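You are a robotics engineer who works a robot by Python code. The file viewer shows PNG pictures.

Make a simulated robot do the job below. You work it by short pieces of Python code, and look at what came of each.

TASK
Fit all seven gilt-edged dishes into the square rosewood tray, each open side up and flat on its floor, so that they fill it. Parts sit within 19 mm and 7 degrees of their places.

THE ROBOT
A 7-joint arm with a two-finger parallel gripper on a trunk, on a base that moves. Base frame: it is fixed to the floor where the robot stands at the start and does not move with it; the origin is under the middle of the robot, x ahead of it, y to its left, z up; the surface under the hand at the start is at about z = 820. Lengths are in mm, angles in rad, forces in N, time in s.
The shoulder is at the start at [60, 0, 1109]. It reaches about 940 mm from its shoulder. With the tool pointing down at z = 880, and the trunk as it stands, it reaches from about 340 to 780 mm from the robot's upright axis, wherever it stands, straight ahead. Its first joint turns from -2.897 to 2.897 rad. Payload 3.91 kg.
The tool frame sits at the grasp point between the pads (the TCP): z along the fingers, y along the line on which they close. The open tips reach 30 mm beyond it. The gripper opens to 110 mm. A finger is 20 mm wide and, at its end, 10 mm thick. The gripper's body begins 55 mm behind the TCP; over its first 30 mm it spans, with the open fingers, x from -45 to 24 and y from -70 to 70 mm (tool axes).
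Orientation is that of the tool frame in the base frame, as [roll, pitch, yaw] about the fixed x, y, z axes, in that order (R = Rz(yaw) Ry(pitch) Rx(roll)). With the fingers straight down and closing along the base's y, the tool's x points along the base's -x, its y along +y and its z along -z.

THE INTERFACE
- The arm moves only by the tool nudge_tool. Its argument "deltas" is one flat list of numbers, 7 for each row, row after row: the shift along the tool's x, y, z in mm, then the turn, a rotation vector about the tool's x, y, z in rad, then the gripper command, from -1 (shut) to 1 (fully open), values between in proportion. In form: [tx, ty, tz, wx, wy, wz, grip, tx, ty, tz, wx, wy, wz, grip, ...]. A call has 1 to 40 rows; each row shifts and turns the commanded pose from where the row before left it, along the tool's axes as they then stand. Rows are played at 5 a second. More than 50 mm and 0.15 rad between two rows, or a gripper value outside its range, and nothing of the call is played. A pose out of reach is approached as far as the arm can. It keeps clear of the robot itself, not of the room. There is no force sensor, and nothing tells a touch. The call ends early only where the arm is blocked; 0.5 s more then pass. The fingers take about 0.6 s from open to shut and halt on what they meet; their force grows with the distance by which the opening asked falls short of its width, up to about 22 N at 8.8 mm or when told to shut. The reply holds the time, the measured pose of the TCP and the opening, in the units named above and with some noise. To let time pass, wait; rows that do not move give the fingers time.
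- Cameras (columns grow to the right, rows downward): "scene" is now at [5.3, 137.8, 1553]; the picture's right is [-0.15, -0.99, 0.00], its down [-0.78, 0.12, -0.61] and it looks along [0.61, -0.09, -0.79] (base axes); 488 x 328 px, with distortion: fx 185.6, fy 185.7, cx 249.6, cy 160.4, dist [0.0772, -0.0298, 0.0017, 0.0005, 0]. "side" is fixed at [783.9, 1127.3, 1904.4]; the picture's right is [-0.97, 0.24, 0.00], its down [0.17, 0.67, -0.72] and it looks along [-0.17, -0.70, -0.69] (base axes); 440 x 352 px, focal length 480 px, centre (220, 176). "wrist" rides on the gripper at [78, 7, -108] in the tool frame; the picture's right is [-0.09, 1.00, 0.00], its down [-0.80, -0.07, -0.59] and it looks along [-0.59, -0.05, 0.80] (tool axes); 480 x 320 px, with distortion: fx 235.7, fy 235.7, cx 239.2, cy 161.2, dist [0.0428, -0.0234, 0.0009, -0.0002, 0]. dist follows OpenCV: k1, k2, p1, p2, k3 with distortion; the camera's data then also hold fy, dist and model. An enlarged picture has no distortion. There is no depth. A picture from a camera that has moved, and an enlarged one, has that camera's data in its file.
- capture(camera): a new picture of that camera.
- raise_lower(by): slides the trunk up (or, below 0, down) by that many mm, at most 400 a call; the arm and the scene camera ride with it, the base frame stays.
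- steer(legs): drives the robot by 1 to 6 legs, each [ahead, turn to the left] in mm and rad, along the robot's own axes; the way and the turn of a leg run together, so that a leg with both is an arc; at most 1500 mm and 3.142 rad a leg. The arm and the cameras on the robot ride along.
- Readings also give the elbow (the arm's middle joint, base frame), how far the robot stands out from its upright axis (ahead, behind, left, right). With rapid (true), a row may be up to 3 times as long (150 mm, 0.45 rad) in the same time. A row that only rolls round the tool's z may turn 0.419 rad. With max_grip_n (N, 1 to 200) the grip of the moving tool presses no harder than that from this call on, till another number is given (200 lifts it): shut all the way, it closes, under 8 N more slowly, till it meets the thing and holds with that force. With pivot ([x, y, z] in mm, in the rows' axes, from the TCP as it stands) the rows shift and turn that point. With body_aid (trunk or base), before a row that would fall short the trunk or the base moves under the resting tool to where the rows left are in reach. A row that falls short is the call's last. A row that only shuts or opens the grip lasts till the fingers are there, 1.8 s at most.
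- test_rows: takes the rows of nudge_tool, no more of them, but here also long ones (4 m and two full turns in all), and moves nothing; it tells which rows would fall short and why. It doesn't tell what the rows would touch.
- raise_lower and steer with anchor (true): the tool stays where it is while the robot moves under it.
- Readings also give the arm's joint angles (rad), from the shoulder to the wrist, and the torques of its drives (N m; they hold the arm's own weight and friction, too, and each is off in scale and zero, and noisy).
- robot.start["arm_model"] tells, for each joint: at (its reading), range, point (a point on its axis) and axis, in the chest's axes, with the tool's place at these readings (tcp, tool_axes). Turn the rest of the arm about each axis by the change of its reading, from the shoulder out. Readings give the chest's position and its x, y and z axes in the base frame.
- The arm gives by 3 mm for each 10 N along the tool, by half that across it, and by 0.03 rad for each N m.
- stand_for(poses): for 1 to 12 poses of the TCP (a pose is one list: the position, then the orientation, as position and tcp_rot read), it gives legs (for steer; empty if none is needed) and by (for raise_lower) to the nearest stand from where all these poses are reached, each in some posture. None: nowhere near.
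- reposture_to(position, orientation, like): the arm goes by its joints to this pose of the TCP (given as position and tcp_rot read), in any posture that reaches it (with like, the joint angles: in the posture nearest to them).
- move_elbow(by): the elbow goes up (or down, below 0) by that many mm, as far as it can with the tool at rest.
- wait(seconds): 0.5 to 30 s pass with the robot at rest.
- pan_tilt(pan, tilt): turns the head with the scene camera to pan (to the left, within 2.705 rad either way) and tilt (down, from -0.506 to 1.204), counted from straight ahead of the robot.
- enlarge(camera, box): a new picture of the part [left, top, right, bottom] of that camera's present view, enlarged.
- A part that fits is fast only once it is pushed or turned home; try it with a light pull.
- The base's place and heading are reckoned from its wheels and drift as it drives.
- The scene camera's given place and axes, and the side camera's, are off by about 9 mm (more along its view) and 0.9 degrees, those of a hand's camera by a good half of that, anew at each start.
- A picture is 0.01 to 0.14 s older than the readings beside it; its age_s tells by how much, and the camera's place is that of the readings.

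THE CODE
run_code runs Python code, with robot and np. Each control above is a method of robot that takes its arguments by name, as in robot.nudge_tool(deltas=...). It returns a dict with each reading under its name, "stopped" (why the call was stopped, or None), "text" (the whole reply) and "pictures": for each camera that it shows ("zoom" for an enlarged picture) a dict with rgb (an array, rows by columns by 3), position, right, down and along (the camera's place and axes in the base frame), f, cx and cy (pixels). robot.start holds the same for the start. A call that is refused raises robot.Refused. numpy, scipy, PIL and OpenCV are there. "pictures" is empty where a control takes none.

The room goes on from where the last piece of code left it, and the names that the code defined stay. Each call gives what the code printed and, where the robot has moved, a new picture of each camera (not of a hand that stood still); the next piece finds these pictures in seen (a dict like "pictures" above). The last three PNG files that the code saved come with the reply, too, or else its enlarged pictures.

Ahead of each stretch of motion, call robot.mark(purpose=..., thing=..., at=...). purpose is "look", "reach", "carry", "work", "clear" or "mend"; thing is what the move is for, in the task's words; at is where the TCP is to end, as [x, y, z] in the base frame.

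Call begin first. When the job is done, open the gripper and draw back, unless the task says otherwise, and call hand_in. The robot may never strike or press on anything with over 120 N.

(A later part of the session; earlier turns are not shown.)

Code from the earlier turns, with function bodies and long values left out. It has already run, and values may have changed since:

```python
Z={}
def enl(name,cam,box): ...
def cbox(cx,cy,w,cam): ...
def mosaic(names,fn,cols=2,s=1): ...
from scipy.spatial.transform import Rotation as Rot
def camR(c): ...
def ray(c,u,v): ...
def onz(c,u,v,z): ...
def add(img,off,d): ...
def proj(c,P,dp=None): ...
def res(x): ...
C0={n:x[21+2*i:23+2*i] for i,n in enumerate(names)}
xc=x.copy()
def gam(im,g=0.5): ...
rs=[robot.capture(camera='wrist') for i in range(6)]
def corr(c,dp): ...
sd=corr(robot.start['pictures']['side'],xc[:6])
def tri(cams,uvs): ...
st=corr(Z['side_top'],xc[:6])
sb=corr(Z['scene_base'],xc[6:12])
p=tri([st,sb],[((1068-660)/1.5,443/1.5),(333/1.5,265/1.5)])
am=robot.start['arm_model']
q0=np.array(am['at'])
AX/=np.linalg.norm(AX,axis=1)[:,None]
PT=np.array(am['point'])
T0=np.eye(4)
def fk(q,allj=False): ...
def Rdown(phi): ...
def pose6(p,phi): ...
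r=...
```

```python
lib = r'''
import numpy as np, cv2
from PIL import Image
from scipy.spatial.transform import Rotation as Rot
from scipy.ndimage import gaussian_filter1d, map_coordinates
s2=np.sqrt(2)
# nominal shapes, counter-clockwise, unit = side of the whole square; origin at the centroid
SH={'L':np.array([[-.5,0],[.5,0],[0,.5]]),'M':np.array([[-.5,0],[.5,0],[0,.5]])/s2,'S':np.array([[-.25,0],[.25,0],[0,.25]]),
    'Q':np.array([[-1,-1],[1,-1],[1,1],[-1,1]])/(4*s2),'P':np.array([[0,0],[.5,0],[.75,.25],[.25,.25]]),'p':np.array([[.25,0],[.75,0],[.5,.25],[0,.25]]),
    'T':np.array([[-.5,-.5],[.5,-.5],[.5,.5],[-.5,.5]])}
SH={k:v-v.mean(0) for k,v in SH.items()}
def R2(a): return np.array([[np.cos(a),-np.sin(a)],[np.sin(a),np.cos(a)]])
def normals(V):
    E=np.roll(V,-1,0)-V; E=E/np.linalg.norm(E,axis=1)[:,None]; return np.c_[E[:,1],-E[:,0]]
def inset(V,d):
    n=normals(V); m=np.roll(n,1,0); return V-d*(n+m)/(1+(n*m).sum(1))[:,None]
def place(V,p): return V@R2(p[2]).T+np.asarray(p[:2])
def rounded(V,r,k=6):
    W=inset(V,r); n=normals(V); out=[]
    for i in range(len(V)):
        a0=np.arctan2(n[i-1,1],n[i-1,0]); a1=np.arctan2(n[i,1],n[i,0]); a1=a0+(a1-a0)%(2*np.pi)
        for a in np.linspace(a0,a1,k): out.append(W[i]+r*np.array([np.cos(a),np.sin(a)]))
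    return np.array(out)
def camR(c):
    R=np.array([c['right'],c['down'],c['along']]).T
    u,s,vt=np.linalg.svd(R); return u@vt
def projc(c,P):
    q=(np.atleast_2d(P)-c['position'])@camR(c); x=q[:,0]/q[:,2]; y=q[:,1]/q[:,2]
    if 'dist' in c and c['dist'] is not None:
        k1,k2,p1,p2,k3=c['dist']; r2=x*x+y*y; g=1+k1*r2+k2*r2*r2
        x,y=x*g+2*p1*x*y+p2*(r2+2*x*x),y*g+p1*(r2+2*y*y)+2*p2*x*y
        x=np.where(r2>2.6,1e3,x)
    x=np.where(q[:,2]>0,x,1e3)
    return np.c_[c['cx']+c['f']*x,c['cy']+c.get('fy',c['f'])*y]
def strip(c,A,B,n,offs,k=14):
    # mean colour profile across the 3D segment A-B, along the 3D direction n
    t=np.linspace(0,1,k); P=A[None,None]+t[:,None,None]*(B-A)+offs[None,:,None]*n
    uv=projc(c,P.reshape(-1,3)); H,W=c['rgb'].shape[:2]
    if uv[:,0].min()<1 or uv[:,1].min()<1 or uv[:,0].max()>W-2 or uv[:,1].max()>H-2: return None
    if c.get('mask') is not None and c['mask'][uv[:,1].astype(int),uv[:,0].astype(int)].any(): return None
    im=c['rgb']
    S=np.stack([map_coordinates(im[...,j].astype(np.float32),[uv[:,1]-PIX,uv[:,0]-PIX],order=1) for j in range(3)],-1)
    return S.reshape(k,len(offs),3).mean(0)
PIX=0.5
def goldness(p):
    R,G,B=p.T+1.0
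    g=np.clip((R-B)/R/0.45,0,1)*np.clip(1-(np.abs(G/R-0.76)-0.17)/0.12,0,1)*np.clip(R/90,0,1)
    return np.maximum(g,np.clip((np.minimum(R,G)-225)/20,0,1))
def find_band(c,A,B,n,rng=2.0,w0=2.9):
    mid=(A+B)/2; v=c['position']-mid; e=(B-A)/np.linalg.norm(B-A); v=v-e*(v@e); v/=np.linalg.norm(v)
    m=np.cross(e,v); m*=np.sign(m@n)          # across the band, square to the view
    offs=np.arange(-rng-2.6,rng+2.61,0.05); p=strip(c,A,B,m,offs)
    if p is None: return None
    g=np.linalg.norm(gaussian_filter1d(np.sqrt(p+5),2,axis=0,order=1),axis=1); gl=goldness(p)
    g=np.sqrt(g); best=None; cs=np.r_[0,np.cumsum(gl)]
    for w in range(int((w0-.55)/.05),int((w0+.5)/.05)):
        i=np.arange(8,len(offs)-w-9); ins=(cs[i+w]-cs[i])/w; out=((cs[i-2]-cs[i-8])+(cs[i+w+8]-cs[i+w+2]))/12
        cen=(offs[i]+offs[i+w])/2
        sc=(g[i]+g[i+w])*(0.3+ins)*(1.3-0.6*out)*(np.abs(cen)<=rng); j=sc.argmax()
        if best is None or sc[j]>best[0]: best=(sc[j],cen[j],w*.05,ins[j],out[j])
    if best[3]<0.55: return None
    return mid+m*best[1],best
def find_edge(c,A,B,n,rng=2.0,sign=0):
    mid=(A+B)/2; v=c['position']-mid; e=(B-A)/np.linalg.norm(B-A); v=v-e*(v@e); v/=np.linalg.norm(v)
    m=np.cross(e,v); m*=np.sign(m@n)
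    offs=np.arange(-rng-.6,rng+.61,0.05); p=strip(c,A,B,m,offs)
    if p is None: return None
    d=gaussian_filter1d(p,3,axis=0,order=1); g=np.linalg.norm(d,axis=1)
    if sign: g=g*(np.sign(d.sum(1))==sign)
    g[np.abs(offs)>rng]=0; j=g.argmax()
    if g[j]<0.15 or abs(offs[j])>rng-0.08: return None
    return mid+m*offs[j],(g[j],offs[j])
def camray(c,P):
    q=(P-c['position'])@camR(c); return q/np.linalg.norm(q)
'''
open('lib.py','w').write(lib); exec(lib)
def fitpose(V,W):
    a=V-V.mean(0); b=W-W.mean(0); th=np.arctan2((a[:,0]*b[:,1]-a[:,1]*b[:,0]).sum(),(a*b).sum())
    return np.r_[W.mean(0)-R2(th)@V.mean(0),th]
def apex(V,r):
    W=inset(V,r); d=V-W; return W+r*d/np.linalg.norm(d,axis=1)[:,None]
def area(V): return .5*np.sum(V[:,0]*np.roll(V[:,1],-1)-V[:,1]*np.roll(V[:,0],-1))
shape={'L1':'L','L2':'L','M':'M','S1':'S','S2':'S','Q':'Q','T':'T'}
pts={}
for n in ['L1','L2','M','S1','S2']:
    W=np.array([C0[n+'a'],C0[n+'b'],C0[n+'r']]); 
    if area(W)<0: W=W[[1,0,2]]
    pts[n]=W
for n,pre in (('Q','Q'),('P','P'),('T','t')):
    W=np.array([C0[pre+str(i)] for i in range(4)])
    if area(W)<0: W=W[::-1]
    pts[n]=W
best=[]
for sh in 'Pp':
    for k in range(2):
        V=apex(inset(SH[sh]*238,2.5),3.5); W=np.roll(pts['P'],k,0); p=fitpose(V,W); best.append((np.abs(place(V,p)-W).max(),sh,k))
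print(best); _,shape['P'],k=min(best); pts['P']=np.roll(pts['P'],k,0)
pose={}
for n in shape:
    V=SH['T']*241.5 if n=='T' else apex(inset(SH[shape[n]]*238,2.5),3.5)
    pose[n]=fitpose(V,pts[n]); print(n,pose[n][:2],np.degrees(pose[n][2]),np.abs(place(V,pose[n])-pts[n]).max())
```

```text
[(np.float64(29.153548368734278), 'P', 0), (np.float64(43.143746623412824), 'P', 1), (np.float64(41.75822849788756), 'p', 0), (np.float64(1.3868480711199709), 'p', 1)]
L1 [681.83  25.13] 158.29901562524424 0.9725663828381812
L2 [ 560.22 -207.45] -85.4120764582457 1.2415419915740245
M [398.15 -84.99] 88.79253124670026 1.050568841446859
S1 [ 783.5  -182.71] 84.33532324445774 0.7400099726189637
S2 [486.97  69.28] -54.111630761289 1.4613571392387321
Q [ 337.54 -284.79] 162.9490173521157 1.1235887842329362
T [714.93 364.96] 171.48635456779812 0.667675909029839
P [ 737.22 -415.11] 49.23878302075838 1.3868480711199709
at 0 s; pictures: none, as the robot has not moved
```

```python
lib2 = r'''
PAR={}; PRI={}; IMG={}; GRP={}; STATE={}
def setp(k,v,sig,mean=None):
    PAR[k]=np.array(v,float).ravel(); PRI[k]=(PAR[k].copy() if mean is None else np.array(mean,float),np.ones(len(PAR[k]))*np.array(sig,float))
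def addimg(name,c,cam,stop=None,frame=None):
    c=dict(c); c['cam']=cam; c['stop']=stop; c['frame']=frame; c['R0']=camR(c); IMG[name]=c
def campose(c,P=PAR):
    R=c['R0']; p=c['position']; dp=P['cam_'+c['cam']]
    p=p+R@dp[:3]; R=R@Rot.from_rotvec(dp[3:]).as_matrix()
    if c['stop'] is not None:
        s=P[c['stop']]; Q=Rot.from_rotvec(s[3:]).as_matrix(); o=STOPS[c['stop']][0]; p=o+Q@(p-o)+s[:3]; R=Q@R
    if c['frame'] is not None:
        s=P[c['frame']]; Q=Rot.from_rotvec(s[3:]).as_matrix(); o=np.array([0,0,1100.]); p=o+Q@(p-o)+s[:3]; R=Q@R
    return p,R
STOPS={}
def toolpose(stop,P=PAR):
    o,R=STOPS[stop][:2]; s=P[stop]; return o+s[:3],Rot.from_rotvec(s[3:]).as_matrix()@R
def cc(name):
    c=dict(IMG[name]); p,R=campose(c); c['position']=p; c['right'],c['down'],c['along']=R.T; return c
def keys(img,st):
    c=IMG[img]; k=['cam_'+c['cam'],'geo','zt',st]
    if c['stop']: k.append(c['stop'])
    if c['frame']: k.append(c['frame'])
    if STATE[st]['obj']=='T' or STATE[st]['on']=='tray': k.append('tray')
    return k
def objT(st,img=None,P=PAR):
    S=STATE[st]; p=P[st]
    if S['on']=='hand':
        o,R=toolpose(IMG[img]['stop'] if img in IMG else img,P); F=np.diag([1.,-1,-1]); R=R@F
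        return o+R@p[:3], R@Rot.from_rotvec([p[3],p[4],0]).as_matrix()@Rot.from_rotvec([0,0,p[5]]).as_matrix()
    z=P['zt'][0]+(P['tray'][3] if S['on']=='tray' else 0)
    return np.r_[p[:2],z],Rot.from_rotvec([0,0,p[2]]).as_matrix()
def outline(obj,kind,P=PAR):
    N,d,hr,wt=P['geo']
    if obj=='T':
        W,tw,th,fl=P['tray']
        return {'in':(SH['T']*W,th),'out':(SH['T']*(W+2*tw),th),'bot':(SH['T']*(W+2*tw),0),'seam':(SH['T']*(W+2*tw),fl)}[kind]
    V=SH[shape[obj]]*N
    return {'band':(inset(V,d),hr),'bot':(inset(V,d-wt/2),0.0),'outer':(inset(V,d-wt/2),hr)}[kind]
def edges3(st,kind,img=None,P=PAR):
    o,R=objT(st,img,P); V,z=outline(STATE[st]['obj'],kind,P)
    W=np.c_[V,np.full(len(V),z)]@R.T+o; n=np.c_[normals(V),np.zeros(len(V))]@R.T
    return W,np.roll(W,-1,0),n
def gres(key,P=PAR):
    img,st,kind=key; g=GRP[key]; p,R=campose(IMG[img],P); A,B,n=edges3(st,kind,img,P)
    e=B-A; e/=np.linalg.norm(e,axis=1)[:,None]; i=g['i']; d=g['d']@R.T; m=np.cross(d,e[i]); m/=np.linalg.norm(m,axis=1)[:,None]
    return ((A[i]-p)*m).sum(1)
def measure(img,st,rng=2.0,step=14,skip=(),kinds=None,vis=None):
    c=cc(img); obj=STATE[st]['obj']; cnt=0
    for kind in kinds or (['in','out'] if obj=='T' else ['band']):
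        A,B,n=edges3(st,kind,img); I=[];D=[];S=[]
        for i in range(len(A)):
            if i in skip: continue
            L=np.linalg.norm(B[i]-A[i]); e=(B[i]-A[i])/L
            ea=(A[i]-A[i-1]); ea/=np.linalg.norm(ea); eb=B[(i+1)%len(A)]-B[i]; eb/=np.linalg.norm(eb)
            ma=14 if ea@e<-.3 else 7; mb=14 if eb@e<-.3 else 7
            if obj=='T': ma=mb=16
            stp=step*(1.6 if obj=='T' else 1)
            k=max(1,int((L-ma-mb)/stp)); ts=np.linspace(ma,L-mb,k+1)
            facing=(c['position']-A[i])@n[i]>0
            if kind=='out' and facing: continue
            if kind=='bot' and not facing: continue
            for a,b in zip(ts[:-1],ts[1:]):
                a3,b3=A[i]+a*e,A[i]+b*e
                if vis is not None and not (vis(c,a3,st) and vis(c,b3,st)): continue
                r=find_band(c,a3,b3,n[i],rng) if kind=='band' else find_edge(c,a3,b3,n[i],rng,sign=1 if kind in('out','bot') else 0)
                if r is None: continue
                mmpx=np.linalg.norm(r[0]-c['position'])/c['f']
                I.append(i); D.append(camray(c,r[0])); S.append(np.hypot(0.15,0.4*mmpx)*(2 if obj[0]=='S' or kind in('in','bot') else 1))
        GRP.pop((img,st,kind),None)
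        if I: GRP[(img,st,kind)]={'i':np.array(I),'d':np.array(D),'s':np.array(S)}; cnt+=len(I)
    return cnt
def solve(it=5,free=None,groups=None):
    global COV,IDX
    gs=list(GRP) if groups is None else groups
    ks=list(PAR) if free is None else free; IDX={}; n=0
    for k in ks: IDX[k]=slice(n,n+len(PAR[k])); n+=len(PAR[k])
    for _ in range(it):
        H=np.zeros((n,n)); b=np.zeros(n)
        for k in ks:
            m,s=PRI[k]; i=np.arange(n)[IDX[k]]; H[i,i]+=1/s**2; b[i]+=(PAR[k]-m)/s**2
        for key in gs:
            kk=[k for k in keys(*key[:2]) if k in IDX]
            if not kk: continue
            r=gres(key); s=GRP[key]['s']; J=[]; ii=[]
            for k in kk:
                for j in range(len(PAR[k])):
                    PAR[k][j]+=1e-5; J.append((gres(key)-r)/1e-5); PAR[k][j]-=1e-5; ii.append(IDX[k].start+j)
            J=np.array(J).T; w=1/s**2/(1+(r/s/1.5)**2)
            H[np.ix_(ii,ii)]+=J.T@(J*w[:,None]); b[ii]+=J.T@(w*r)
        for fn,kk in EXTRA:
            kk=[k for k in kk if k in IDX]
            if not kk: continue
            r=fn(); J=[]; ii=[]
            for k in kk:
                for j in range(len(PAR[k])):
                    PAR[k][j]+=1e-5; J.append((fn()-r)/1e-5); PAR[k][j]-=1e-5; ii.append(IDX[k].start+j)
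            J=np.array(J).T; H[np.ix_(ii,ii)]+=J.T@J; b[ii]+=J.T@r
        dx=-np.linalg.solve(H,b)
        for k in ks: PAR[k]+=dx[IDX[k]]
    COV=np.linalg.inv(H)
EXTRA=[]
def sd_(k): return np.sqrt(np.diag(COV))[IDX[k]]
def report(filt=lambda k:True):
    for key in GRP:
        if filt(key): r=gres(key); print(key,len(r),'med %.2f max %.2f'%(np.median(np.abs(r)),np.abs(r).max()))
def overlay(img,states,s=1):
    c=cc(img); im=cv2.resize(c['rgb'],None,fx=s,fy=s,interpolation=cv2.INTER_CUBIC).copy()
    for st in states:
        for kind in (['in','out'] if STATE[st]['obj']=='T' else ['band']):
            A,B,n=edges3(st,kind,img)
            for a,b in zip(A,B):
                uv=projc(c,a+np.linspace(0,1,30)[:,None]*(b-a))*s
                for u,v in uv:
                    if 0<=u<im.shape[1] and 0<=v<im.shape[0]: im[int(v),int(u)]=(0,255,255)
            g=GRP.get((img,st,kind))
            if g is not None:
                uv=projc(c,c['position']+100*g['d']@camR(c).T)*s; r=gres((img,st,kind))
                for (u,v),rr,sg in zip(uv,r,g['s']): cv2.circle(im,(int(u),int(v)),2,(0,255,0) if abs(rr)<2.5*sg else (255,0,255),1)
    return im
def save(ims,fn,cols=2):
    h=max(i.shape[0] for i in ims); w=max(i.shape[1] for i in ims); rows=(len(ims)+cols-1)//cols
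    M=np.zeros((rows*h,cols*w,3),np.uint8)
    for i,im in enumerate(ims): M[(i//cols)*h:(i//cols)*h+im.shape[0],(i%cols)*w:(i%cols)*w+im.shape[1]]=im
    Image.fromarray(M).save(fn)
'''
open('lib2.py','w').write(lib2); exec(lib2)
sg=np.array([5,5,8,.009,.009,.009])
setp('cam_side',xc[:6],sg,np.zeros(6)); setp('cam_scene',xc[6:12],sg,np.zeros(6)); setp('cam_wrist',xc[12:18],sg*.55,np.zeros(6))
setp('geo',[238,2.5,26.5,3.0],[10,3,4,0.01]); setp('zt',[824],[8],[820]); setp('tray',[241.5,12,26,7],[5,2,4,1])
def addstop(name,r):
    STOPS[name]=(np.array(r['position'],float),Rot.from_euler('xyz',r['tcp_rot']).as_matrix(),r); setp(name,np.zeros(6),[.6,.6,.6,.002,.002,.002])
addstop('s0',robot.start); setp('f0',np.zeros(6),1e-6)
for n in shape: STATE[n+'@0']={'obj':n,'on':'table'}; setp(n+'@0',pose[n],[30,30,.3])
todo=[]
for k in Z:
    if k[:2] in('t1','t2','t3','t4') or k in('side_base','scene_base','side_top'): continue
    cam={'sid':'side','sce':'scene','wr0':'wrist'}[k[:3]]
    addimg(k,Z[k],cam,'s0' if cam=='wrist' else None,None if cam=='side' else 'f0')
    o=k.split('_')[1]; o='T' if o[0]=='c' else o
    if k in('wr0_P','wr0_L1'): continue
    todo.append((k,o+'@0'))
for rng in (3,1.5):
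    for k,st in todo: measure(k,st,rng,kinds=['in','out','bot'] if st[0]=='T' else ['band','bot'] if k[:3]=='sid' else None)
    solve()
for k in PAR: print(k,PAR[k]*([1,1,1,57.3,57.3,57.3] if len(PAR[k])==6 else [1,1,57.3] if '@' in k else 1),sd_(k))
report()
save([overlay(k,[st]) for k,st in todo[:8]],'a.png',3); save([overlay(k,[st]) for k,st in todo[8:19]],'b.png',3)
```

```text
cam_side [-3.34  4.22  7.8   0.06 -0.14  0.09] [3.86 3.08 6.44 0.   0.   0.  ]
cam_scene [ 3.95  1.72  1.47 -0.4  -0.55  0.49] [2.57 2.34 3.7  0.   0.   0.  ]
cam_wrist [ 1.18  0.33 -3.97 -0.07 -0.3  -0.43] [2.41 2.3  3.11 0.   0.   0.  ]
geo [235.42   2.17  27.35   3.  ] [1.26 0.13 0.18 0.01]
zt [824.82] [3.35]
tray [240.62  11.26  28.59   7.  ] [1.08 0.1  0.23 1.  ]
s0 [-0.03  0.06  0.07 -0.09 -0.    0.02] [0.6 0.6 0.6 0.  0.  0. ]
f0 [-0.  0.  0. -0. -0.  0.] [0. 0. 0. 0. 0. 0.]
L1@0 [681.56  24.64 158.32] [2.9  2.47 0.  ]
L2@0 [ 560.22 -208.59  -85.75] [2.87 2.52 0.  ]
M@0 [398.5  -86.23  88.6 ] [2.62 2.32 0.  ]
S1@0 [ 782.21 -183.84   84.58] [3.3  2.71 0.01]
S2@0 [487.14  67.79 -54.99] [2.58 2.37 0.01]
Q@0 [ 337.96 -286.11  162.77] [2.83 2.61 0.01]
T@0 [713.96 364.39 171.5 ] [2.96 3.02 0.  ]
P@0 [ 738.2  -414.72   50.14] [3.48 3.11 0.  ]
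('side_P', 'P@0', 'band') 14 med 0.08 max 0.87
('side_P', 'P@0', 'bot') 5 med 0.86 max 1.06
('side_S1', 'S1@0', 'band') 11 med 0.20 max 0.51
('side_S1', 'S1@0', 'bot') 4 med 0.08 max 0.21
('side_L1', 'L1@0', 'band') 32 med 0.04 max 0.16
('side_L1', 'L1@0', 'bot') 14 med 0.42 max 0.92
('side_L2', 'L2@0', 'band') 32 med 0.07 max 0.23
('side_L2', 'L2@0', 'bot') 10 med 0.82 max 0.97
('side_Q', 'Q@0', 'band') 15 med 0.19 max 0.70
('side_Q', 'Q@0', 'bot') 4 med 0.06 max 0.16
('side_M', 'M@0', 'band') 21 med 0.07 max 0.94
('side_M', 'M@0', 'bot') 6 med 0.30 max 0.30
('side_S2', 'S2@0', 'band') 11 med 0.26 max 1.56
('side_S2', 'S2@0', 'bot') 8 med 0.22 max 0.48
('side_T', 'T@0', 'in') 36 med 0.11 max 0.36
('side_T', 'T@0', 'out') 30 med 0.05 max 0.35
('side_T', 'T@0', 'bot') 10 med 0.90 max 0.95
('scene_T', 'T@0', 'in') 36 med 0.28 max 1.39
('scene_T', 'T@0', 'out') 20 med 0.10 max 0.31
('scene_T', 'T@0', 'bot') 20 med 0.84 max 1.18
('scene_L1', 'L1@0', 'band') 32 med 0.07 max 0.99
('scene_S1', 'S1@0', 'band') 11 med 0.34 max 1.48
('scene_L2', 'L2@0', 'band') 32 med 0.09 max 0.30
('scene_S2', 'S2@0', 'band') 11 med 0.72 max 1.58
('scene_M', 'M@0', 'band') 21 med 0.07 max 0.17
('scene_P', 'P@0', 'band') 14 med 0.09 max 0.62
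('wr0_Q', 'Q@0', 'band') 7 med 0.13 max 0.28
('wr0_M', 'M@0', 'band') 19 med 0.09 max 0.21
('wr0_S2', 'S2@0', 'band') 11 med 0.36 max 1.20
('wr0_L2', 'L2@0', 'band') 32 med 0.09 max 0.48
('side_cT0', 'T@0', 'in') 5 med 0.17 max 0.36
('side_cT0', 'T@0', 'out') 6 med 0.01 max 0.05
('side_cT1', 'T@0', 'in') 5 med 0.32 max 0.41
('side_cT1', 'T@0', 'out') 7 med 0.05 max 0.11
('side_cT2', 'T@0', 'in') 3 med 0.06 max 0.47
('side_cT2', 'T@0', 'out') 2 med 0.04 max 0.04
('side_cT2', 'T@0', 'bot') 3 med 0.41 max 0.45
('side_cT3', 'T@0', 'in') 3 med 0.05 max 0.05
('side_cT3', 'T@0', 'out') 2 med 0.09 max 0.09
('side_cT3', 'T@0', 'bot') 2 med 0.45 max 0.45
('scene_cT3', 'T@0', 'in') 8 med 0.31 max 0.90
('scene_cT3', 'T@0', 'out') 10 med 0.06 max 0.11
('scene_cT0', 'T@0', 'in') 9 med 0.25 max 0.40
('scene_cT0', 'T@0', 'out') 5 med 0.10 max 0.20
('scene_cT0', 'T@0', 'bot') 4 med 1.31 max 1.36
('scene_cT1', 'T@0', 'in') 6 med 0.47 max 0.65
('scene_cT1', 'T@0', 'bot') 8 med 0.52 max 0.80
('scene_cT2', 'T@0', 'in') 7 med 0.08 max 0.52
('scene_cT2', 'T@0', 'out') 3 med 0.00 max 0.05
('scene_cT2', 'T@0', 'bot') 5 med 0.18 max 0.28
at 0 s; pictures: a.png, b.png
```

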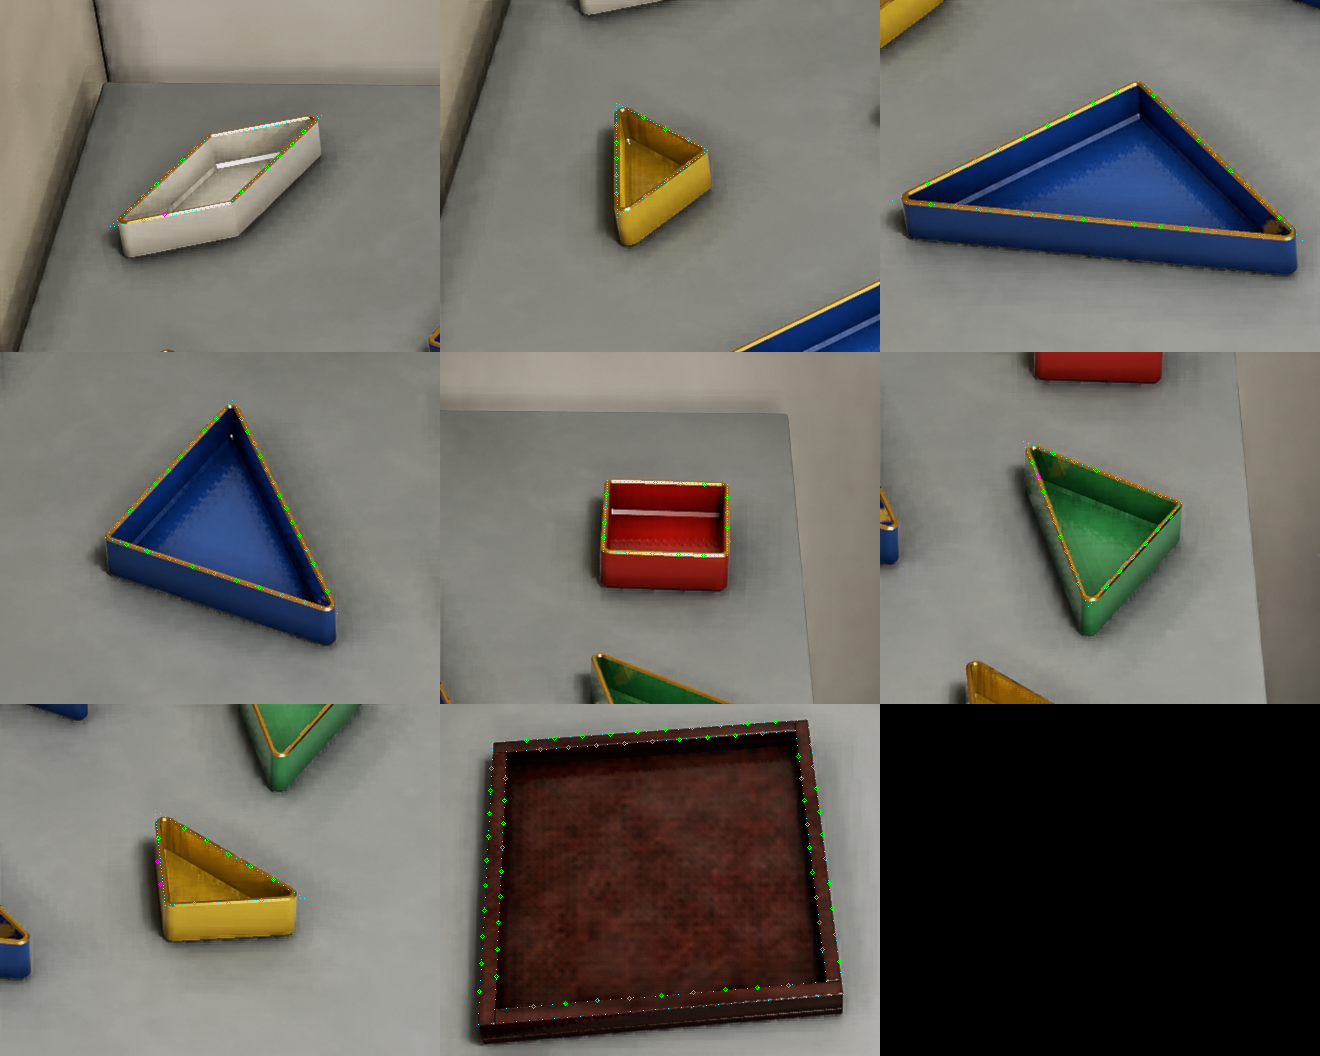

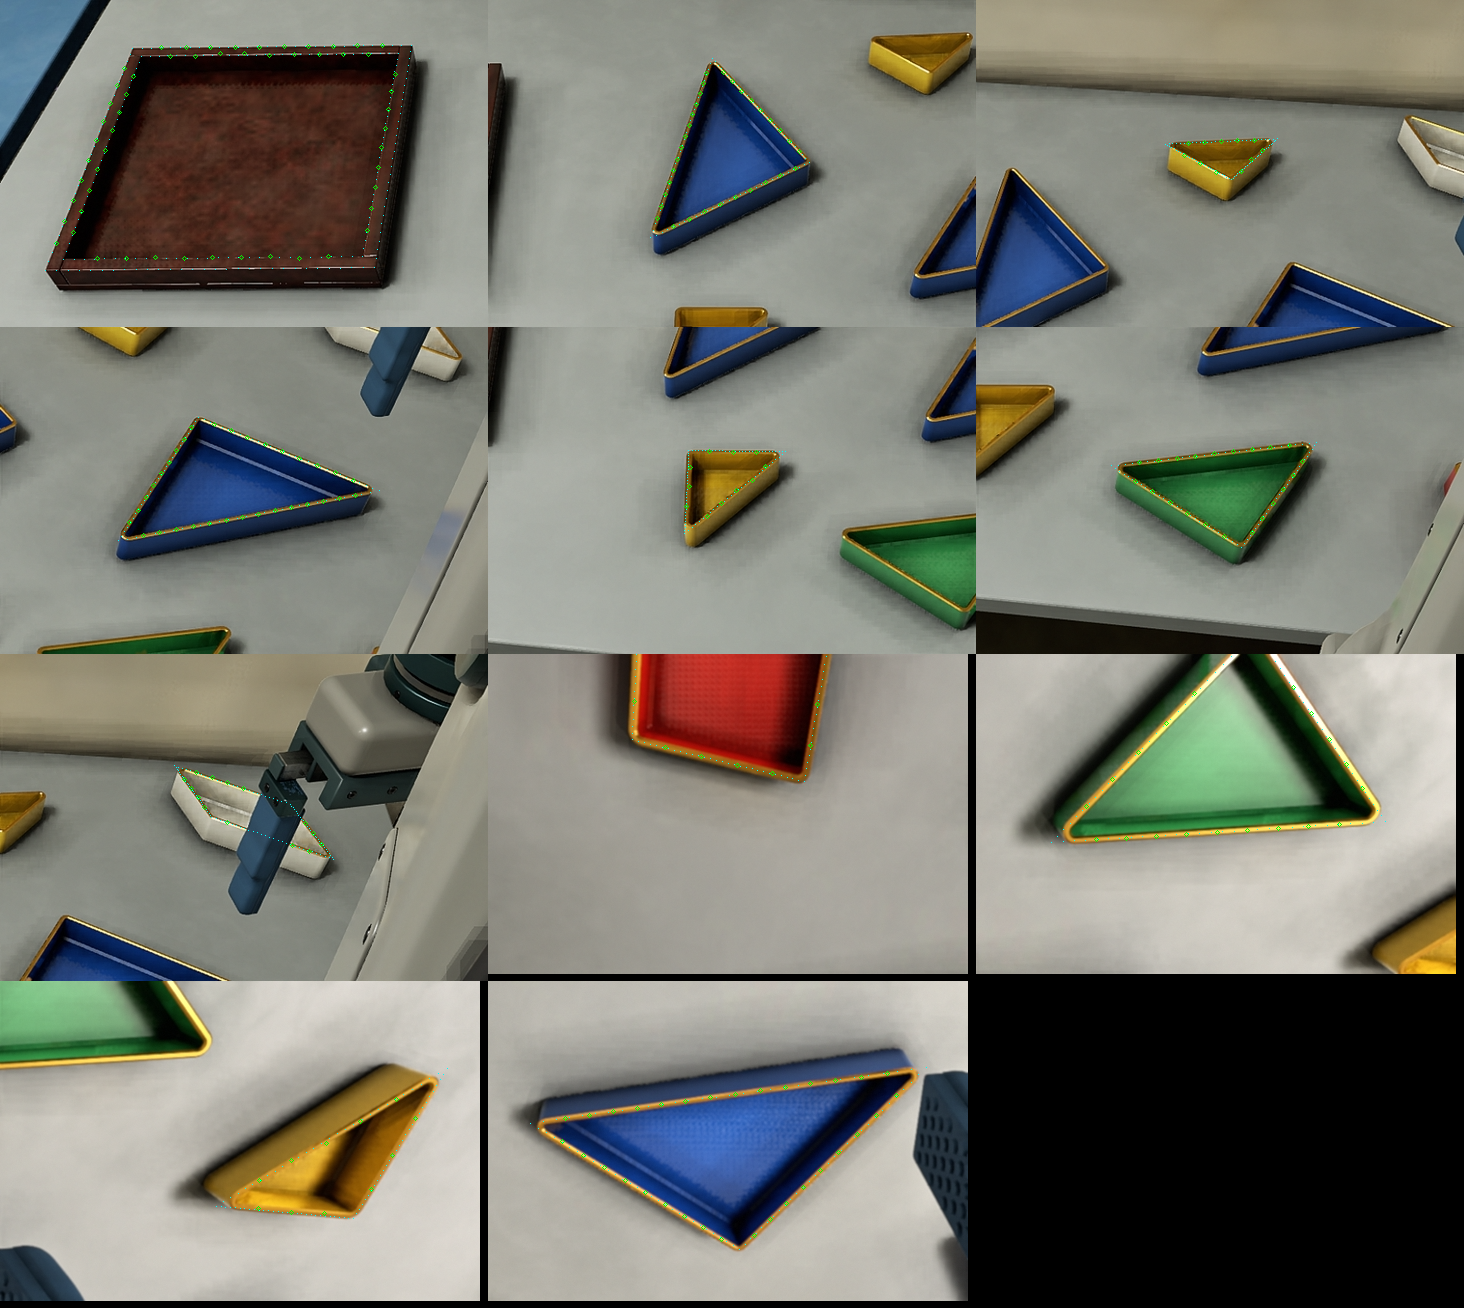

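```python
from scipy.optimize import minimize
import itertools
slots0={'La':('L',[(1,1),(0,1),(.5,.5)]),'Lb':('L',[(0,1),(0,0),(.5,.5)]),'M':('M',[(1,.5),(.5,0),(1,0)]),
 'Sa':('S',[(1,.5),(1,1),(.75,.75)]),'Sb':('S',[(.25,.25),(.75,.25),(.5,.5)]),'Q':('Q',[(.5,.5),(.75,.25),(1,.5),(.75,.75)]),'P':('p',[(0,0),(.5,0),(.75,.25),(.25,.25)])}
Tp=PAR['T@0']; corn=place(SH['T']*240,Tp); kB=np.argmin(np.linalg.norm(corn-[140,0],axis=1)); print(corn,kB)
rot=(kB-1)*np.pi/2   # corner 1 of SH['T'] is (+,-)
SLOT={}
for n,(sh,W) in slots0.items():
    W=np.array(W,float); W=np.c_[1-W[:,1],1-W[:,0]]-.5; W=(W@R2(rot).T)[::-1]
    b=min(((np.abs(place(SH[sh],fitpose(SH[sh],np.roll(W,k,0)))-np.roll(W,k,0)).max(),k) for k in range(len(W))))
    p=fitpose(SH[sh],np.roll(W,b[1],0)); assert b[0]<1e-6,(n,b); SLOT[n]=(sh,p)
def segd(P,A,B):
    e=B-A; t=np.clip(((P[:,None]-A[None])*e[None]).sum(-1)/(e*e).sum(-1)[None],0,1); return np.linalg.norm(P[:,None]-A[None]-t[...,None]*e[None],axis=-1).min()
RC=4.5
def core(sh,p): 
    N,d,hr,wt=PAR['geo']; return place(inset(SH[sh]*N,d-wt/2+RC),p)
def gap(U,V): return min(segd(U,V,np.roll(V,-1,0)),segd(V,U,np.roll(U,-1,0)))-2*RC
def wallgaps(U): 
    h=PAR['tray'][0]/2-RC; return np.array([h-U[:,0].max(),h-U[:,1].max(),h+U[:,0].min(),h+U[:,1].min()])
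def allgaps(ps):
    cs={n:core(SLOT[n][0],p) for n,p in ps.items()}; out={}
    for a,b in itertools.combinations(cs,2): out[a,b]=gap(cs[a],cs[b])
    for a in cs:
        for j,g in enumerate(wallgaps(cs[a])): out[a,'wall%d'%j]=g
    return out
order=['La','Lb','M','P','Sb','Q','Sa']
def mk(x): return {n:np.r_[SLOT[n][1][:2]*240.6+x[2*i:2*i+2],SLOT[n][1][2]] for i,n in enumerate(order)}
def cost(x): return np.log(sum(np.exp(-(g+(0.7 if k[1][0]=='w' else 0))/0.6) for k,g in allgaps(mk(x)).items()))
o=minimize(cost,np.zeros(14)); LAY=mk(o.x)
print({k:round(g,1) for k,g in allgaps(LAY).items() if g<8})
def t2w(p,T): return np.r_[T[:2]+R2(T[2])@p[:2],p[2]+T[2]]
def draw(fn,extra=None):
    im=np.full((900,1300,3),230,np.uint8); f=lambda P:(np.c_[650-P[:,1]*1.15,1050-P[:,0]*1.15]).astype(np.int32)
    cv2.polylines(im,[f(place(SH['T']*240.6,Tp))],True,(100,0,0),2)
    for n,p in LAY.items():
        V=place(inset(SH[SLOT[n][0]]*235.4,.7),t2w(p,Tp)); cv2.polylines(im,[f(V)],True,(0,0,200),1); cv2.putText(im,n,tuple(f(V.mean(0)[None])[0].tolist()),0,.5,(0,0,0))
        for i in range(len(V)): cv2.putText(im,str(i),tuple(f((.35*V.mean(0)+.325*(V[i]+V[(i+1)%len(V)]))[None])[0].tolist()),0,.35,(200,0,0))
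    for n in shape:
        if n=='T': continue
        V=place(inset(SH[shape[n]]*235.4,.7),PAR[n+'@0']); cv2.polylines(im,[f(V)],True,(0,120,0),1); cv2.putText(im,n,tuple(f(V.mean(0)[None])[0].tolist()),0,.5,(0,0,0))
        for i in range(len(V)): cv2.putText(im,str(i),tuple(f((.35*V.mean(0)+.325*(V[i]+V[(i+1)%len(V)]))[None])[0].tolist()),0,.35,(200,0,0))
    cv2.polylines(im,[f(np.array([[203,-416],[500,649],[1082,499],[808,-576]]))],True,(0,0,0),1)
    for r_ in (285,720): cv2.circle(im,(650,int(1050-140*1.15)),int(r_*1.15),(255,0,255),1)
    Image.fromarray(im).save(fn)
draw('a.png')
for n in order: print(n,LAY[n][:2],np.degrees(t2w(LAY[n],Tp)[2]))
```

```text
[[850.4  465.31]
 [613.04 500.83]
 [577.52 263.47]
 [814.88 227.96]] 2
{('La', 'Lb'): np.float64(2.5), ('La', 'Sb'): np.float64(7.5), ('La', 'Q'): np.float64(3.0), ('La', 'Sa'): np.float64(2.8), ('Lb', 'P'): np.float64(3.1), ('Lb', 'Sb'): np.float64(2.8), ('Lb', 'Q'): np.float64(7.9), ('M', 'P'): np.float64(3.1), ('M', 'Q'): np.float64(3.1), ('P', 'Sb'): np.float64(2.6), ('Sb', 'Q'): np.float64(2.8), ('Q', 'Sa'): np.float64(2.8), ('La', 'wall3'): np.float64(1.6), ('Lb', 'wall2'): np.float64(1.6), ('M', 'wall0'): np.float64(2.1), ('M', 'wall1'): np.float64(2.1), ('P', 'wall1'): np.float64(1.9), ('Q', 'wall0'): np.float64(4.9), ('Sa', 'wall0'): np.float64(1.9)}
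La [ -0.87 -80.16] 171.49030594360732
Lb [-80.16  -0.88] 81.49030594360731
M [79.6 79.6] 126.49030594360732
P [-30.97  89.67] 171.49030594360732
Sb [-0.67 39.39] 351.4903059436073
Q [59.39 -0.69] 216.49030594360732
Sa [ 99.47 -60.75] 261.4903059436073
at 0 s; pictures: a.png
```

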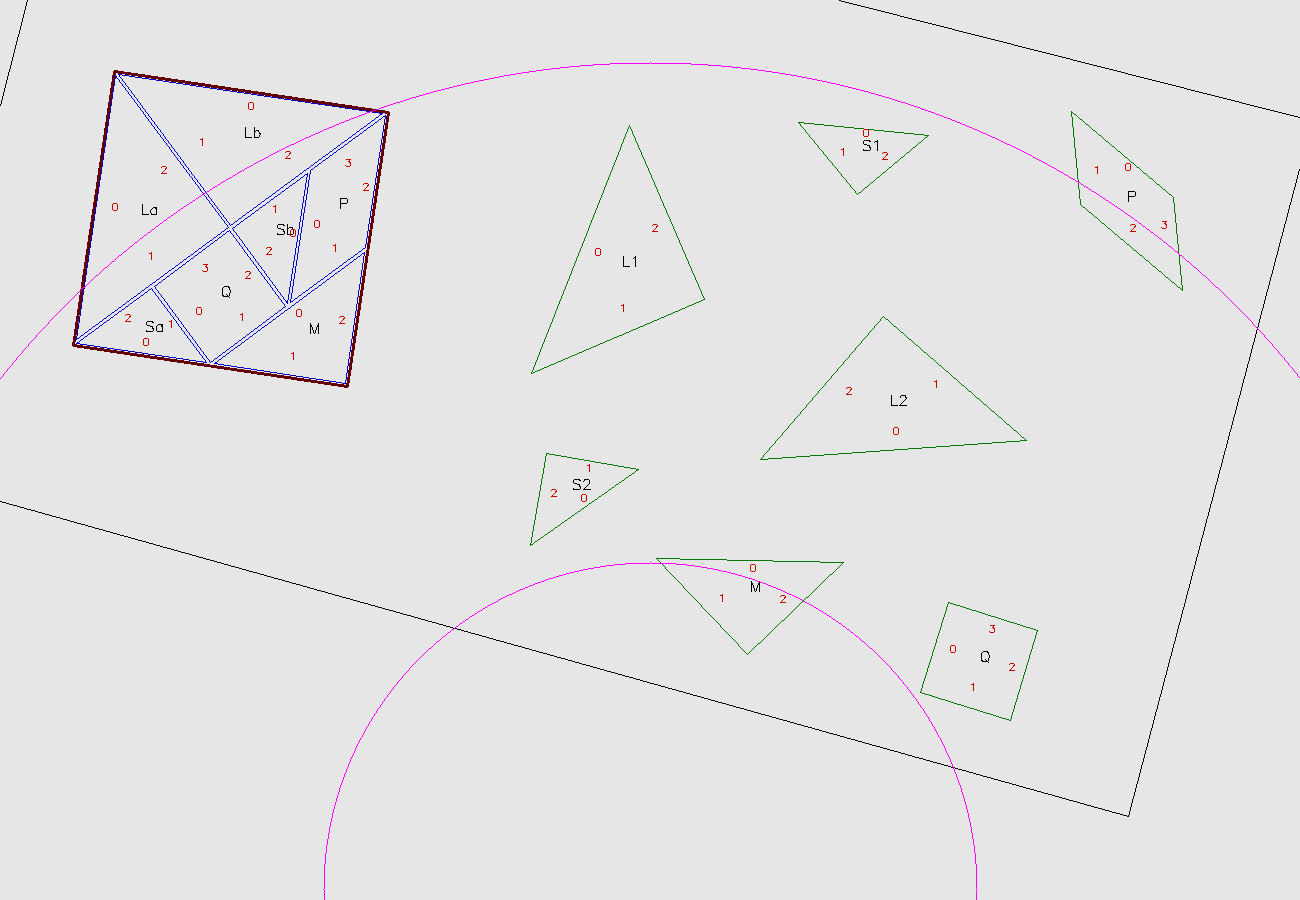

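```python
sdc=corr(robot.start['pictures']['side'],PAR['cam_side'])
for p in ((290,215),(430,212)): print('floor/wall',onz(sdc,*p,0))
lib3 = r'''
def Rpose(phi,a=0,b=0): return Rdown(phi)@Rot.from_rotvec([a,b,0]).as_matrix()
def dense(keys_,ds=1.0):
    # keys_: rows [x,y,z,phi,a,b,grip,speed(mm/row),blend radius]; corners are rounded by quadratic Beziers
    K=np.array(keys_,float); out=[K[0,:8]]
    def line(A,B):
        n=max(2,int(max(np.linalg.norm(B[:3]-A[:3]),abs(B[3]-A[3])*200)/ds)); return [A+(B-A)*t for t in np.linspace(0,1,n+1)[1:]]
    cur=K[0,:8].copy()
    for i in range(1,len(K)):
        B=K[i,:8].copy(); cur=cur.copy(); cur[7]=B[7]
        if i==len(K)-1 or K[i,8]<=0: out+=line(cur,B); cur=B; continue
        Cn=K[i+1,:8]; l0=np.linalg.norm(B[:3]-cur[:3]); l1=np.linalg.norm(Cn[:3]-B[:3])
        A1=B+(cur-B)*min(1,K[i,8]/max(l0,1e-6)); B1=B+(Cn-B)*min(.5 if i+1<len(K)-1 and K[i+1,8]>0 else 1,K[i,8]/max(l1,1e-6)); B1[7]=Cn[7]
        out+=line(cur,A1); n=int(2*K[i,8]/ds)+2
        out+=[(1-t)**2*A1+2*t*(1-t)*B+t*t*B1 for t in np.linspace(0,1,n)[1:]]; cur=B1
    return np.array(out)
def timed(D,acc=11.0,wmax=0.14):
    d=np.diff(D,axis=0); ds=np.maximum(np.linalg.norm(d[:,:3],axis=1),np.linalg.norm(d[:,3:6],axis=1)*D[1:,7]/wmax)+1e-6
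    v=D[:,7].copy(); v[0]=v[-1]=0
    for i in range(1,len(v)): v[i]=min(v[i],np.sqrt(v[i-1]**2+2*acc*ds[i-1]))
    for i in range(len(v)-2,-1,-1): v[i]=min(v[i],np.sqrt(v[i+1]**2+2*acc*.7*ds[i]))
    t=np.r_[0,np.cumsum(2*ds/(v[1:]+v[:-1]))]; n=int(np.ceil(t[-1])); ts=np.linspace(0,t[-1],n+1)[1:]
    return np.array([np.interp(ts,t,D[:,j]) for j in range(7)]).T
def torows(S,start):
    p=np.array(start[:3]); R=Rpose(*start[3:6]); rows=[]
    for s in S:
        Rn=Rpose(*s[3:6]); rows.append(np.r_[R.T@(s[:3]-p),Rot.from_matrix(R.T@Rn).as_rotvec(),np.clip(s[6],-1,1)]); p=s[:3]; R=Rn
    return np.array(rows)
def gcmd(w): return w/55.-1
def plan(keys_,start=None,**kw):
    start=CMD if start is None else start
    S=timed(dense([list(start[:7])+[keys_[0][7],0]]+[list(k) for k in keys_]),**kw); return S,torows(S,start)
LOG=[]
def brief(r):
    p=np.array(r['position']); R=Rot.from_euler('xyz',r['tcp_rot']).as_matrix(); e=Rot.from_matrix(R@Rpose(*CMD[3:6]).T).as_rotvec()
    print('t',r['time'],'stopped',r['stopped'],'pos',p,'err',p-CMD[:3],'rot err deg',np.degrees(e),'width',r['width'],'\n q',r['joint angles'],'tau',r['joint torques'],'chest',r['chest position'])
def play(S,rows,**kw):
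    global CMD,LAST
    assert len(rows)<=40,len(rows)
    r=robot.nudge_tool(deltas=[float(x) for x in rows.ravel()],**kw); CMD=S[-1].copy(); LAST=r; LOG.append((CMD.copy(),{k:v for k,v in r.items() if k!='pictures'})); brief(r)
    if r['stopped']: print(r['text'])
    return r
def test(rows): 
    r=robot.test_rows(deltas=[float(x) for x in np.array(rows).ravel()]); return r['text']
def gripinfo(obj,edge,frac=None):
    # grip point on the wall's middle line, abreast of the centroid (dish frame), and the wall's heading
    N,d,hr,wt=PAR['geo']; V=inset(SH[shape[obj]]*N,d); A,B=V[edge],V[(edge+1)%len(V)]; e=(B-A)/np.linalg.norm(B-A)
    g=A+e*(-A@e) if frac is None else A+(B-A)*frac
    return g,np.arctan2(e[1],e[0])
def near(a,ref,per=2*np.pi): return a+per*np.round((ref-a)/per)
'''
open('lib3.py','w').write(lib3); exec(lib3)
# dish, slot, gripped wall, place along it, rough tool heading at the pick, turn of the dish
JOB={'L2':('Lb',2,None,140,167),'L1':('La',1,None,293,13),'M':('M',0,None,269,38),'P':('P',2,0.42,230,-59),'S2':('Sb',2,0.42,170,46),'Q':('Q',0,None,163,54),'S1':('Sa',0,None,85,177)}
def pickpose(obj,st=None):
    sl,ed,fr,ph,dth=JOB[obj]; g,a=gripinfo(obj,ed,fr); p=PAR[st or obj+'@0']
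    return place(g[None],p)[0],near(a+p[2],np.radians(ph),np.pi)
def slotpose(obj,T=None):
    sl,ed,fr,ph,dth=JOB[obj]; q=t2w(LAY[sl],PAR['T@0'] if T is None else T); p=PAR[obj+'@0']
    q[2]=near(q[2],p[2]+np.radians(dth),{'P':np.pi,'Q':np.pi/2}.get(obj,2*np.pi)); return q
def placepose(obj):
    sl,ed,fr,ph,dth=JOB[obj]; g,a=gripinfo(obj,ed,fr); q=slotpose(obj)
    return place(g[None],q)[0],near(a+q[2],np.radians(ph+dth),np.pi)
CMD=np.r_[robot.start['position'],np.pi,0,0,1]
seq=[]
for o in JOB:
    (a,fa),(b,fb)=pickpose(o),placepose(o); print(o,a,np.degrees(fa).round(1),np.hypot(a[0]-140,a[1]).round(),b,np.degrees(fb).round(1),np.hypot(b[0]-140,b[1]).round())
    seq.append([np.r_[a-[80,0],z,fa,0,0,-.5] for z in (930,864,935)]+[np.r_[b-[80,0],z,fb,0,0,-.5] for z in (935,872,930)])
def sub(S,start):
    out=[];c=start
    for s in S:
        k=int(abs(s[3]-c[3])/1.5)+1; out+=[c+(s-c)*(j+1)/k for j in range(k)]; c=s
    return out
for i in range(7):
    S=sub(([seq[i-1][-1]] if i else [])+seq[i],CMD); print(list(JOB)[i],test(torows(S,CMD)))
```

```text
floor/wall [  28.21 -431.74    0.  ]
floor/wall [-699.42 -272.47    0.  ]
L2 [ 595.01 -168.19] 139.3 485.0 [750.51 321.7 ] 306.5 690.0
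L1 [632.6    3.55] 293.3 493.0 [683.82 411.84] 306.5 682.0
M [424.07 -86.86] 268.6 297.0 [644.02 312.65] 306.5 593.0
P [ 705.54 -411.31] 230.1 699.0 [717.23 300.79] 171.5 651.0
S2 [485.4   94.06] 170.0 358.0 [688.55 342.17] 216.5 647.0
Q [ 349.65 -248.44] 162.8 325.0 [631.87 405.57] 216.5 638.0
S1 [ 799.58 -185.49] 84.6 685.0 [607.32 441.77] 261.5 643.0
L2 every row is in reach
L1 every row is in reach
M every row is in reach
P every row is in reach
S2 every row is in reach
Q every row is in reach
S1 every row is in reach
at 0 s; pictures: scene, wrist, side
```

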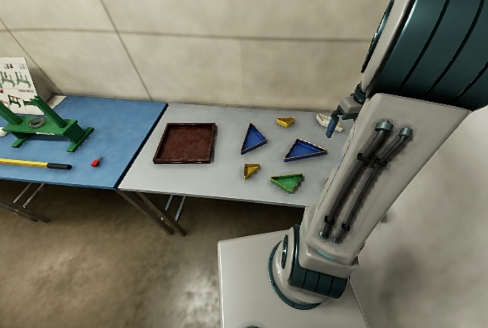

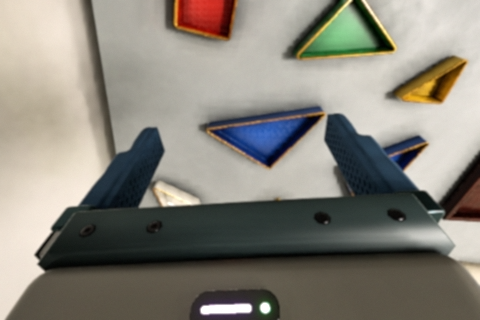

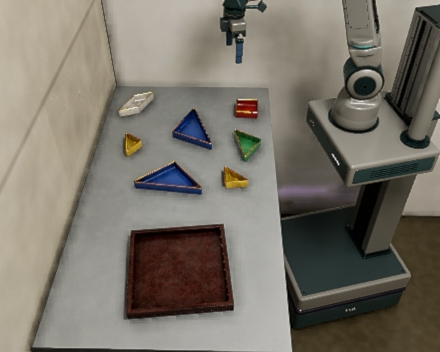

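```python
a,fa=pickpose('L2')
robot.mark(purpose='reach',thing='large blue triangular dish',at=[float(a[0]),float(a[1]),865.0])
r=robot.steer(legs=[[80,0]]); print(r['text']); R_drive=r
```

```text
time: 1.3
position: [485.0, -242.7, 1128.0]
tcp_rot: [3.141, -0.001, 3.139]
width: 109.6
joint angles: [0.372, 0.171, -0.274, 1.936, 0.054, 1.042, -0.668]
joint torques: [0.28, -11.6, -0.59, -7.57, -0.03, -0.12, 0.0]
elbow: [230.8, -48.5, 1478.9]
trunk travel left (down, up): [-554.0, 56.0]
robot x, y, heading: [79.6, -0.8, -0.003]
stands out: [461.0, 250.0, 258.0, 314.0]
chest position: [80.1, 0.3, 1110.3]
chest axes: [[1.0, 0.0006, -0.0006], [-0.0006, 1.0, 0.0], [0.0006, 0.0, 1.0]]
head pan, tilt: [-0.148, 0.913]
at 1 s; pictures: scene, wrist, side
```

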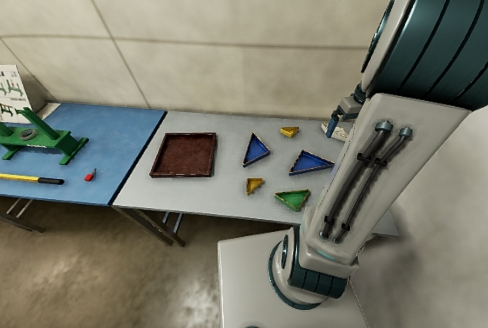

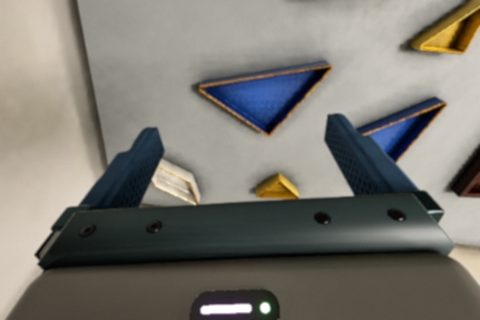

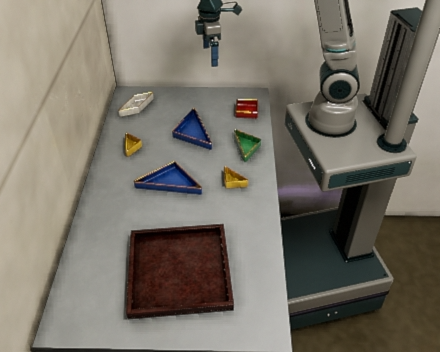

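```python
lib4 = r'''
CUR={n:n+'@0' for n in shape}
WID=[110.]
def hitconvex(o,d,Nn,c,t1):
    # does the ray o+t*d, 0<t<t1, pass through {x: Nn x<=c}?
    den=Nn@d; num=c-Nn@o; lo,hi=0.,t1
    for a,b in zip(den,num):
        if abs(a)<1e-9:
            if b<0: return False
        elif a>0: hi=min(hi,b/a)
        else: lo=max(lo,b/a)
    return lo<hi
def boxplanes(o,R,lo,hi):
    Nn=np.r_[R.T,-R.T]; return Nn,np.r_[np.array(hi)+R.T@o,-np.array(lo)-R.T@o]
def makevis(stop,cur=None,m=1.5):
    cur=dict(CUR if cur is None else cur); o,R=toolpose(stop); w=STOPS[stop][2]['width']/2; B=[]
    for lo,hi in (([-12,w-1.5,-14],[12,w+12,32]),([-12,-w-12,-14],[12,-w+1.5,32]),([-14,w-1.5,-60],[14,w+18,-4]),([-14,-w-18,-60],[14,-w+1.5,-4]),([-47,-72,-86],[26,72,-53]),([-60,-55,-400],[55,55,-84])):
        B.append((None,)+boxplanes(o,R,lo,hi))
    for n,st in cur.items():
        if n=='T':
            oo,RR=objT(st); W,tw,th,fl=PAR['tray']; h=W/2
            for lo,hi in (([h,-h-tw,0],[h+tw,h+tw,th]),([-h-tw,-h-tw,0],[-h,h+tw,th]),([-h,h,0],[h,h+tw,th]),([-h,-h-tw,0],[h,-h,th])): B.append((st,)+boxplanes(oo,RR,lo,hi))
            continue
        oo,RR=objT(st,stop); V,z=outline(n,'outer'); nn=np.c_[normals(V),np.zeros(len(V))]@RR.T; W=np.c_[V,np.zeros(len(V))]@RR.T+oo
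        up=RR[:,2]; B.append((st,np.r_[nn,[up],[-up]],np.r_[(nn*W).sum(1)+m,up@oo+z+1+m,-up@oo+m]))
    def vis(c,P,st):
        d=P-c['position']; L=np.linalg.norm(d); d=d/L
        return not any(hitconvex(c['position'],d,Nn,cc_,L-3.5) for s,Nn,cc_ in B if s!=st)
    return vis
def fullview(cam,stop,tag):
    c=robot.capture(camera=cam)['pictures'][cam]; n='%s_%s_full'%(tag,cam); addimg(n,c,cam,stop if cam=='wrist' else None); return n
def zoomon(cam,full,st,stop,tag,minw=None):
    c=cc(full); A,B,n=edges3(st,'out' if STATE[st]['obj']=='T' else 'band',full if cam=='wrist' else stop); uv=projc(c,A); H,W=c['rgb'].shape[:2]
    lo=np.clip(uv.min(0)-5,0,[W,H]); hi=np.clip(uv.max(0)+5,0,[W,H])
    if (hi-lo).min()<6: return None
    w=min(W,max(hi[0]-lo[0],(hi[1]-lo[1])*W/H,minw or W/6)); h=w*H/W; cx,cy=(lo+hi)/2; cx=np.clip(cx,w/2,W-w/2); cy=np.clip(cy,h/2,H-h/2)
    z=robot.enlarge(camera=cam,box=[int(round(v)) for v in (cx-w/2,cy-h/2,cx+w/2,cy+h/2)])['pictures']['zoom']
    n='%s_%s_%s'%(tag,cam,st); addimg(n,z,cam,stop if cam=='wrist' else None); return n
def wristtiles(stop,tag):
    out=[]
    for j,(x,y) in enumerate([(x,y) for y in (0,108) for x in (0,159,318)]):
        z=robot.enlarge(camera='wrist',box=[x,y,x+162,y+108])['pictures']['zoom']; n='%s_w%d'%(tag,j); addimg(n,z,'wrist',stop); out.append(n)
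    return out
def show(k): print(k,PAR[k]*([1,1,1,57.3,57.3,57.3] if len(PAR[k])==6 else [1,1,57.3] if '@' in k else 1),'+-',sd_(k)*([1,1,1,57.3,57.3,57.3] if len(PAR[k])==6 else [1,1,57.3] if '@' in k else 1) if k in IDX else '')
'''
open('lib4.py','w').write(lib4); exec(lib4)
print(R_drive['pictures'].keys(), seen['wrist']['position'],seen['wrist']['right']*100,robot.start['pictures']['wrist']['right']*100,seen['scene']['position'])
addstop('s1',R_drive); PRI['f0']=(np.zeros(6),np.array([2,1,.3,.0005,.0005,.003]))
todo1=[]
fs=fullview('scene','s1','s1'); fw=fullview('wrist','s1','s1'); print(IMG[fw]['position'])
for o in ['T','L1','L2','M','S1','S2']: todo1.append((zoomon('scene',fs,o+'@0','s1','s1'),o+'@0'))
for o in ['L1','L2','S1','S2','P']: todo1.append((zoomon('wrist',fw,o+'@0','s1','s1'),o+'@0'))
vis=makevis('s1')
for rng in (4,1.5):
    for k,st in todo1: measure(k,st,rng,vis=vis)
    solve(3)
for k in PAR: show(k)
report(lambda k:k[0][:2]=='s1')
save([overlay(k,[st]) for k,st in todo1],'a.png',3)
```

```text
dict_keys([]) [ 405.9 -238.  1237.8] [ 8.87 99.61 -0.07] [ 8.92 99.6   0.16] [  86.4  138.  1553. ]
[ 405.9 -238.  1237.8]
cam_side [-3.33  4.13  8.86  0.07 -0.15  0.11] +- [3.76 3.03 6.36 0.03 0.12 0.11]
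cam_scene [ 3.46  2.25  0.89 -0.4  -0.5   0.52] +- [2.5  2.3  3.63 0.04 0.1  0.13]
cam_wrist [ 1.06  0.52 -3.75  0.02 -0.18 -0.4 ] +- [2.4  2.28 3.1  0.11 0.13 0.14]
geo [235.19   2.19  27.31   3.  ] +- [1.2  0.11 0.18 0.01]
zt [825.68] +- [3.34]
tray [240.36  11.22  28.57   7.  ] +- [1.07 0.09 0.23 1.  ]
s0 [-0.84 -0.12  0.55 -0.15  0.01 -0.02] +- [0.49 0.49 0.49 0.09 0.09 0.08]
f0 [1.52 0.27 0.03 0.   0.   0.02] +- [0.39 0.37 0.23 0.02 0.02 0.02]
L1@0 [681.55  24.98 158.29] +- [2.76 2.36 0.17]
L2@0 [ 560.27 -207.92  -85.77] +- [2.76 2.43 0.16]
M@0 [398.84 -85.63  88.59] +- [2.58 2.27 0.17]
S1@0 [ 782.12 -183.17   84.6 ] +- [3.12 2.58 0.48]
S2@0 [487.19  68.39 -54.53] +- [2.51 2.29 0.35]
Q@0 [ 338.39 -285.32  162.72] +- [2.81 2.56 0.31]
T@0 [714.   364.34 171.48] +- [2.83 2.93 0.16]
P@0 [ 738.08 -414.08   50.12] +- [3.3  2.99 0.23]
s1 [ 0.82  0.17 -0.48  0.08 -0.    0.05] +- [0.49 0.49 0.49 0.09 0.09 0.08]
('s1_scene_T@0', 'T@0', 'in') 35 med 0.30 max 1.32
('s1_scene_T@0', 'T@0', 'out') 20 med 0.04 max 0.23
('s1_scene_L1@0', 'L1@0', 'band') 32 med 0.08 max 0.55
('s1_scene_L2@0', 'L2@0', 'band') 32 med 0.06 max 0.26
('s1_scene_M@0', 'M@0', 'band') 21 med 0.08 max 1.51
('s1_scene_S1@0', 'S1@0', 'band') 11 med 0.35 max 1.38
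('s1_scene_S2@0', 'S2@0', 'band') 11 med 0.43 max 1.54
('s1_wrist_L1@0', 'L1@0', 'band') 14 med 0.06 max 0.16
('s1_wrist_L2@0', 'L2@0', 'band') 32 med 0.10 max 0.74
('s1_wrist_S2@0', 'S2@0', 'band') 8 med 0.50 max 1.39
('s1_wrist_P@0', 'P@0', 'band') 3 med 0.34 max 0.35
at 1 s; pictures: a.png
```

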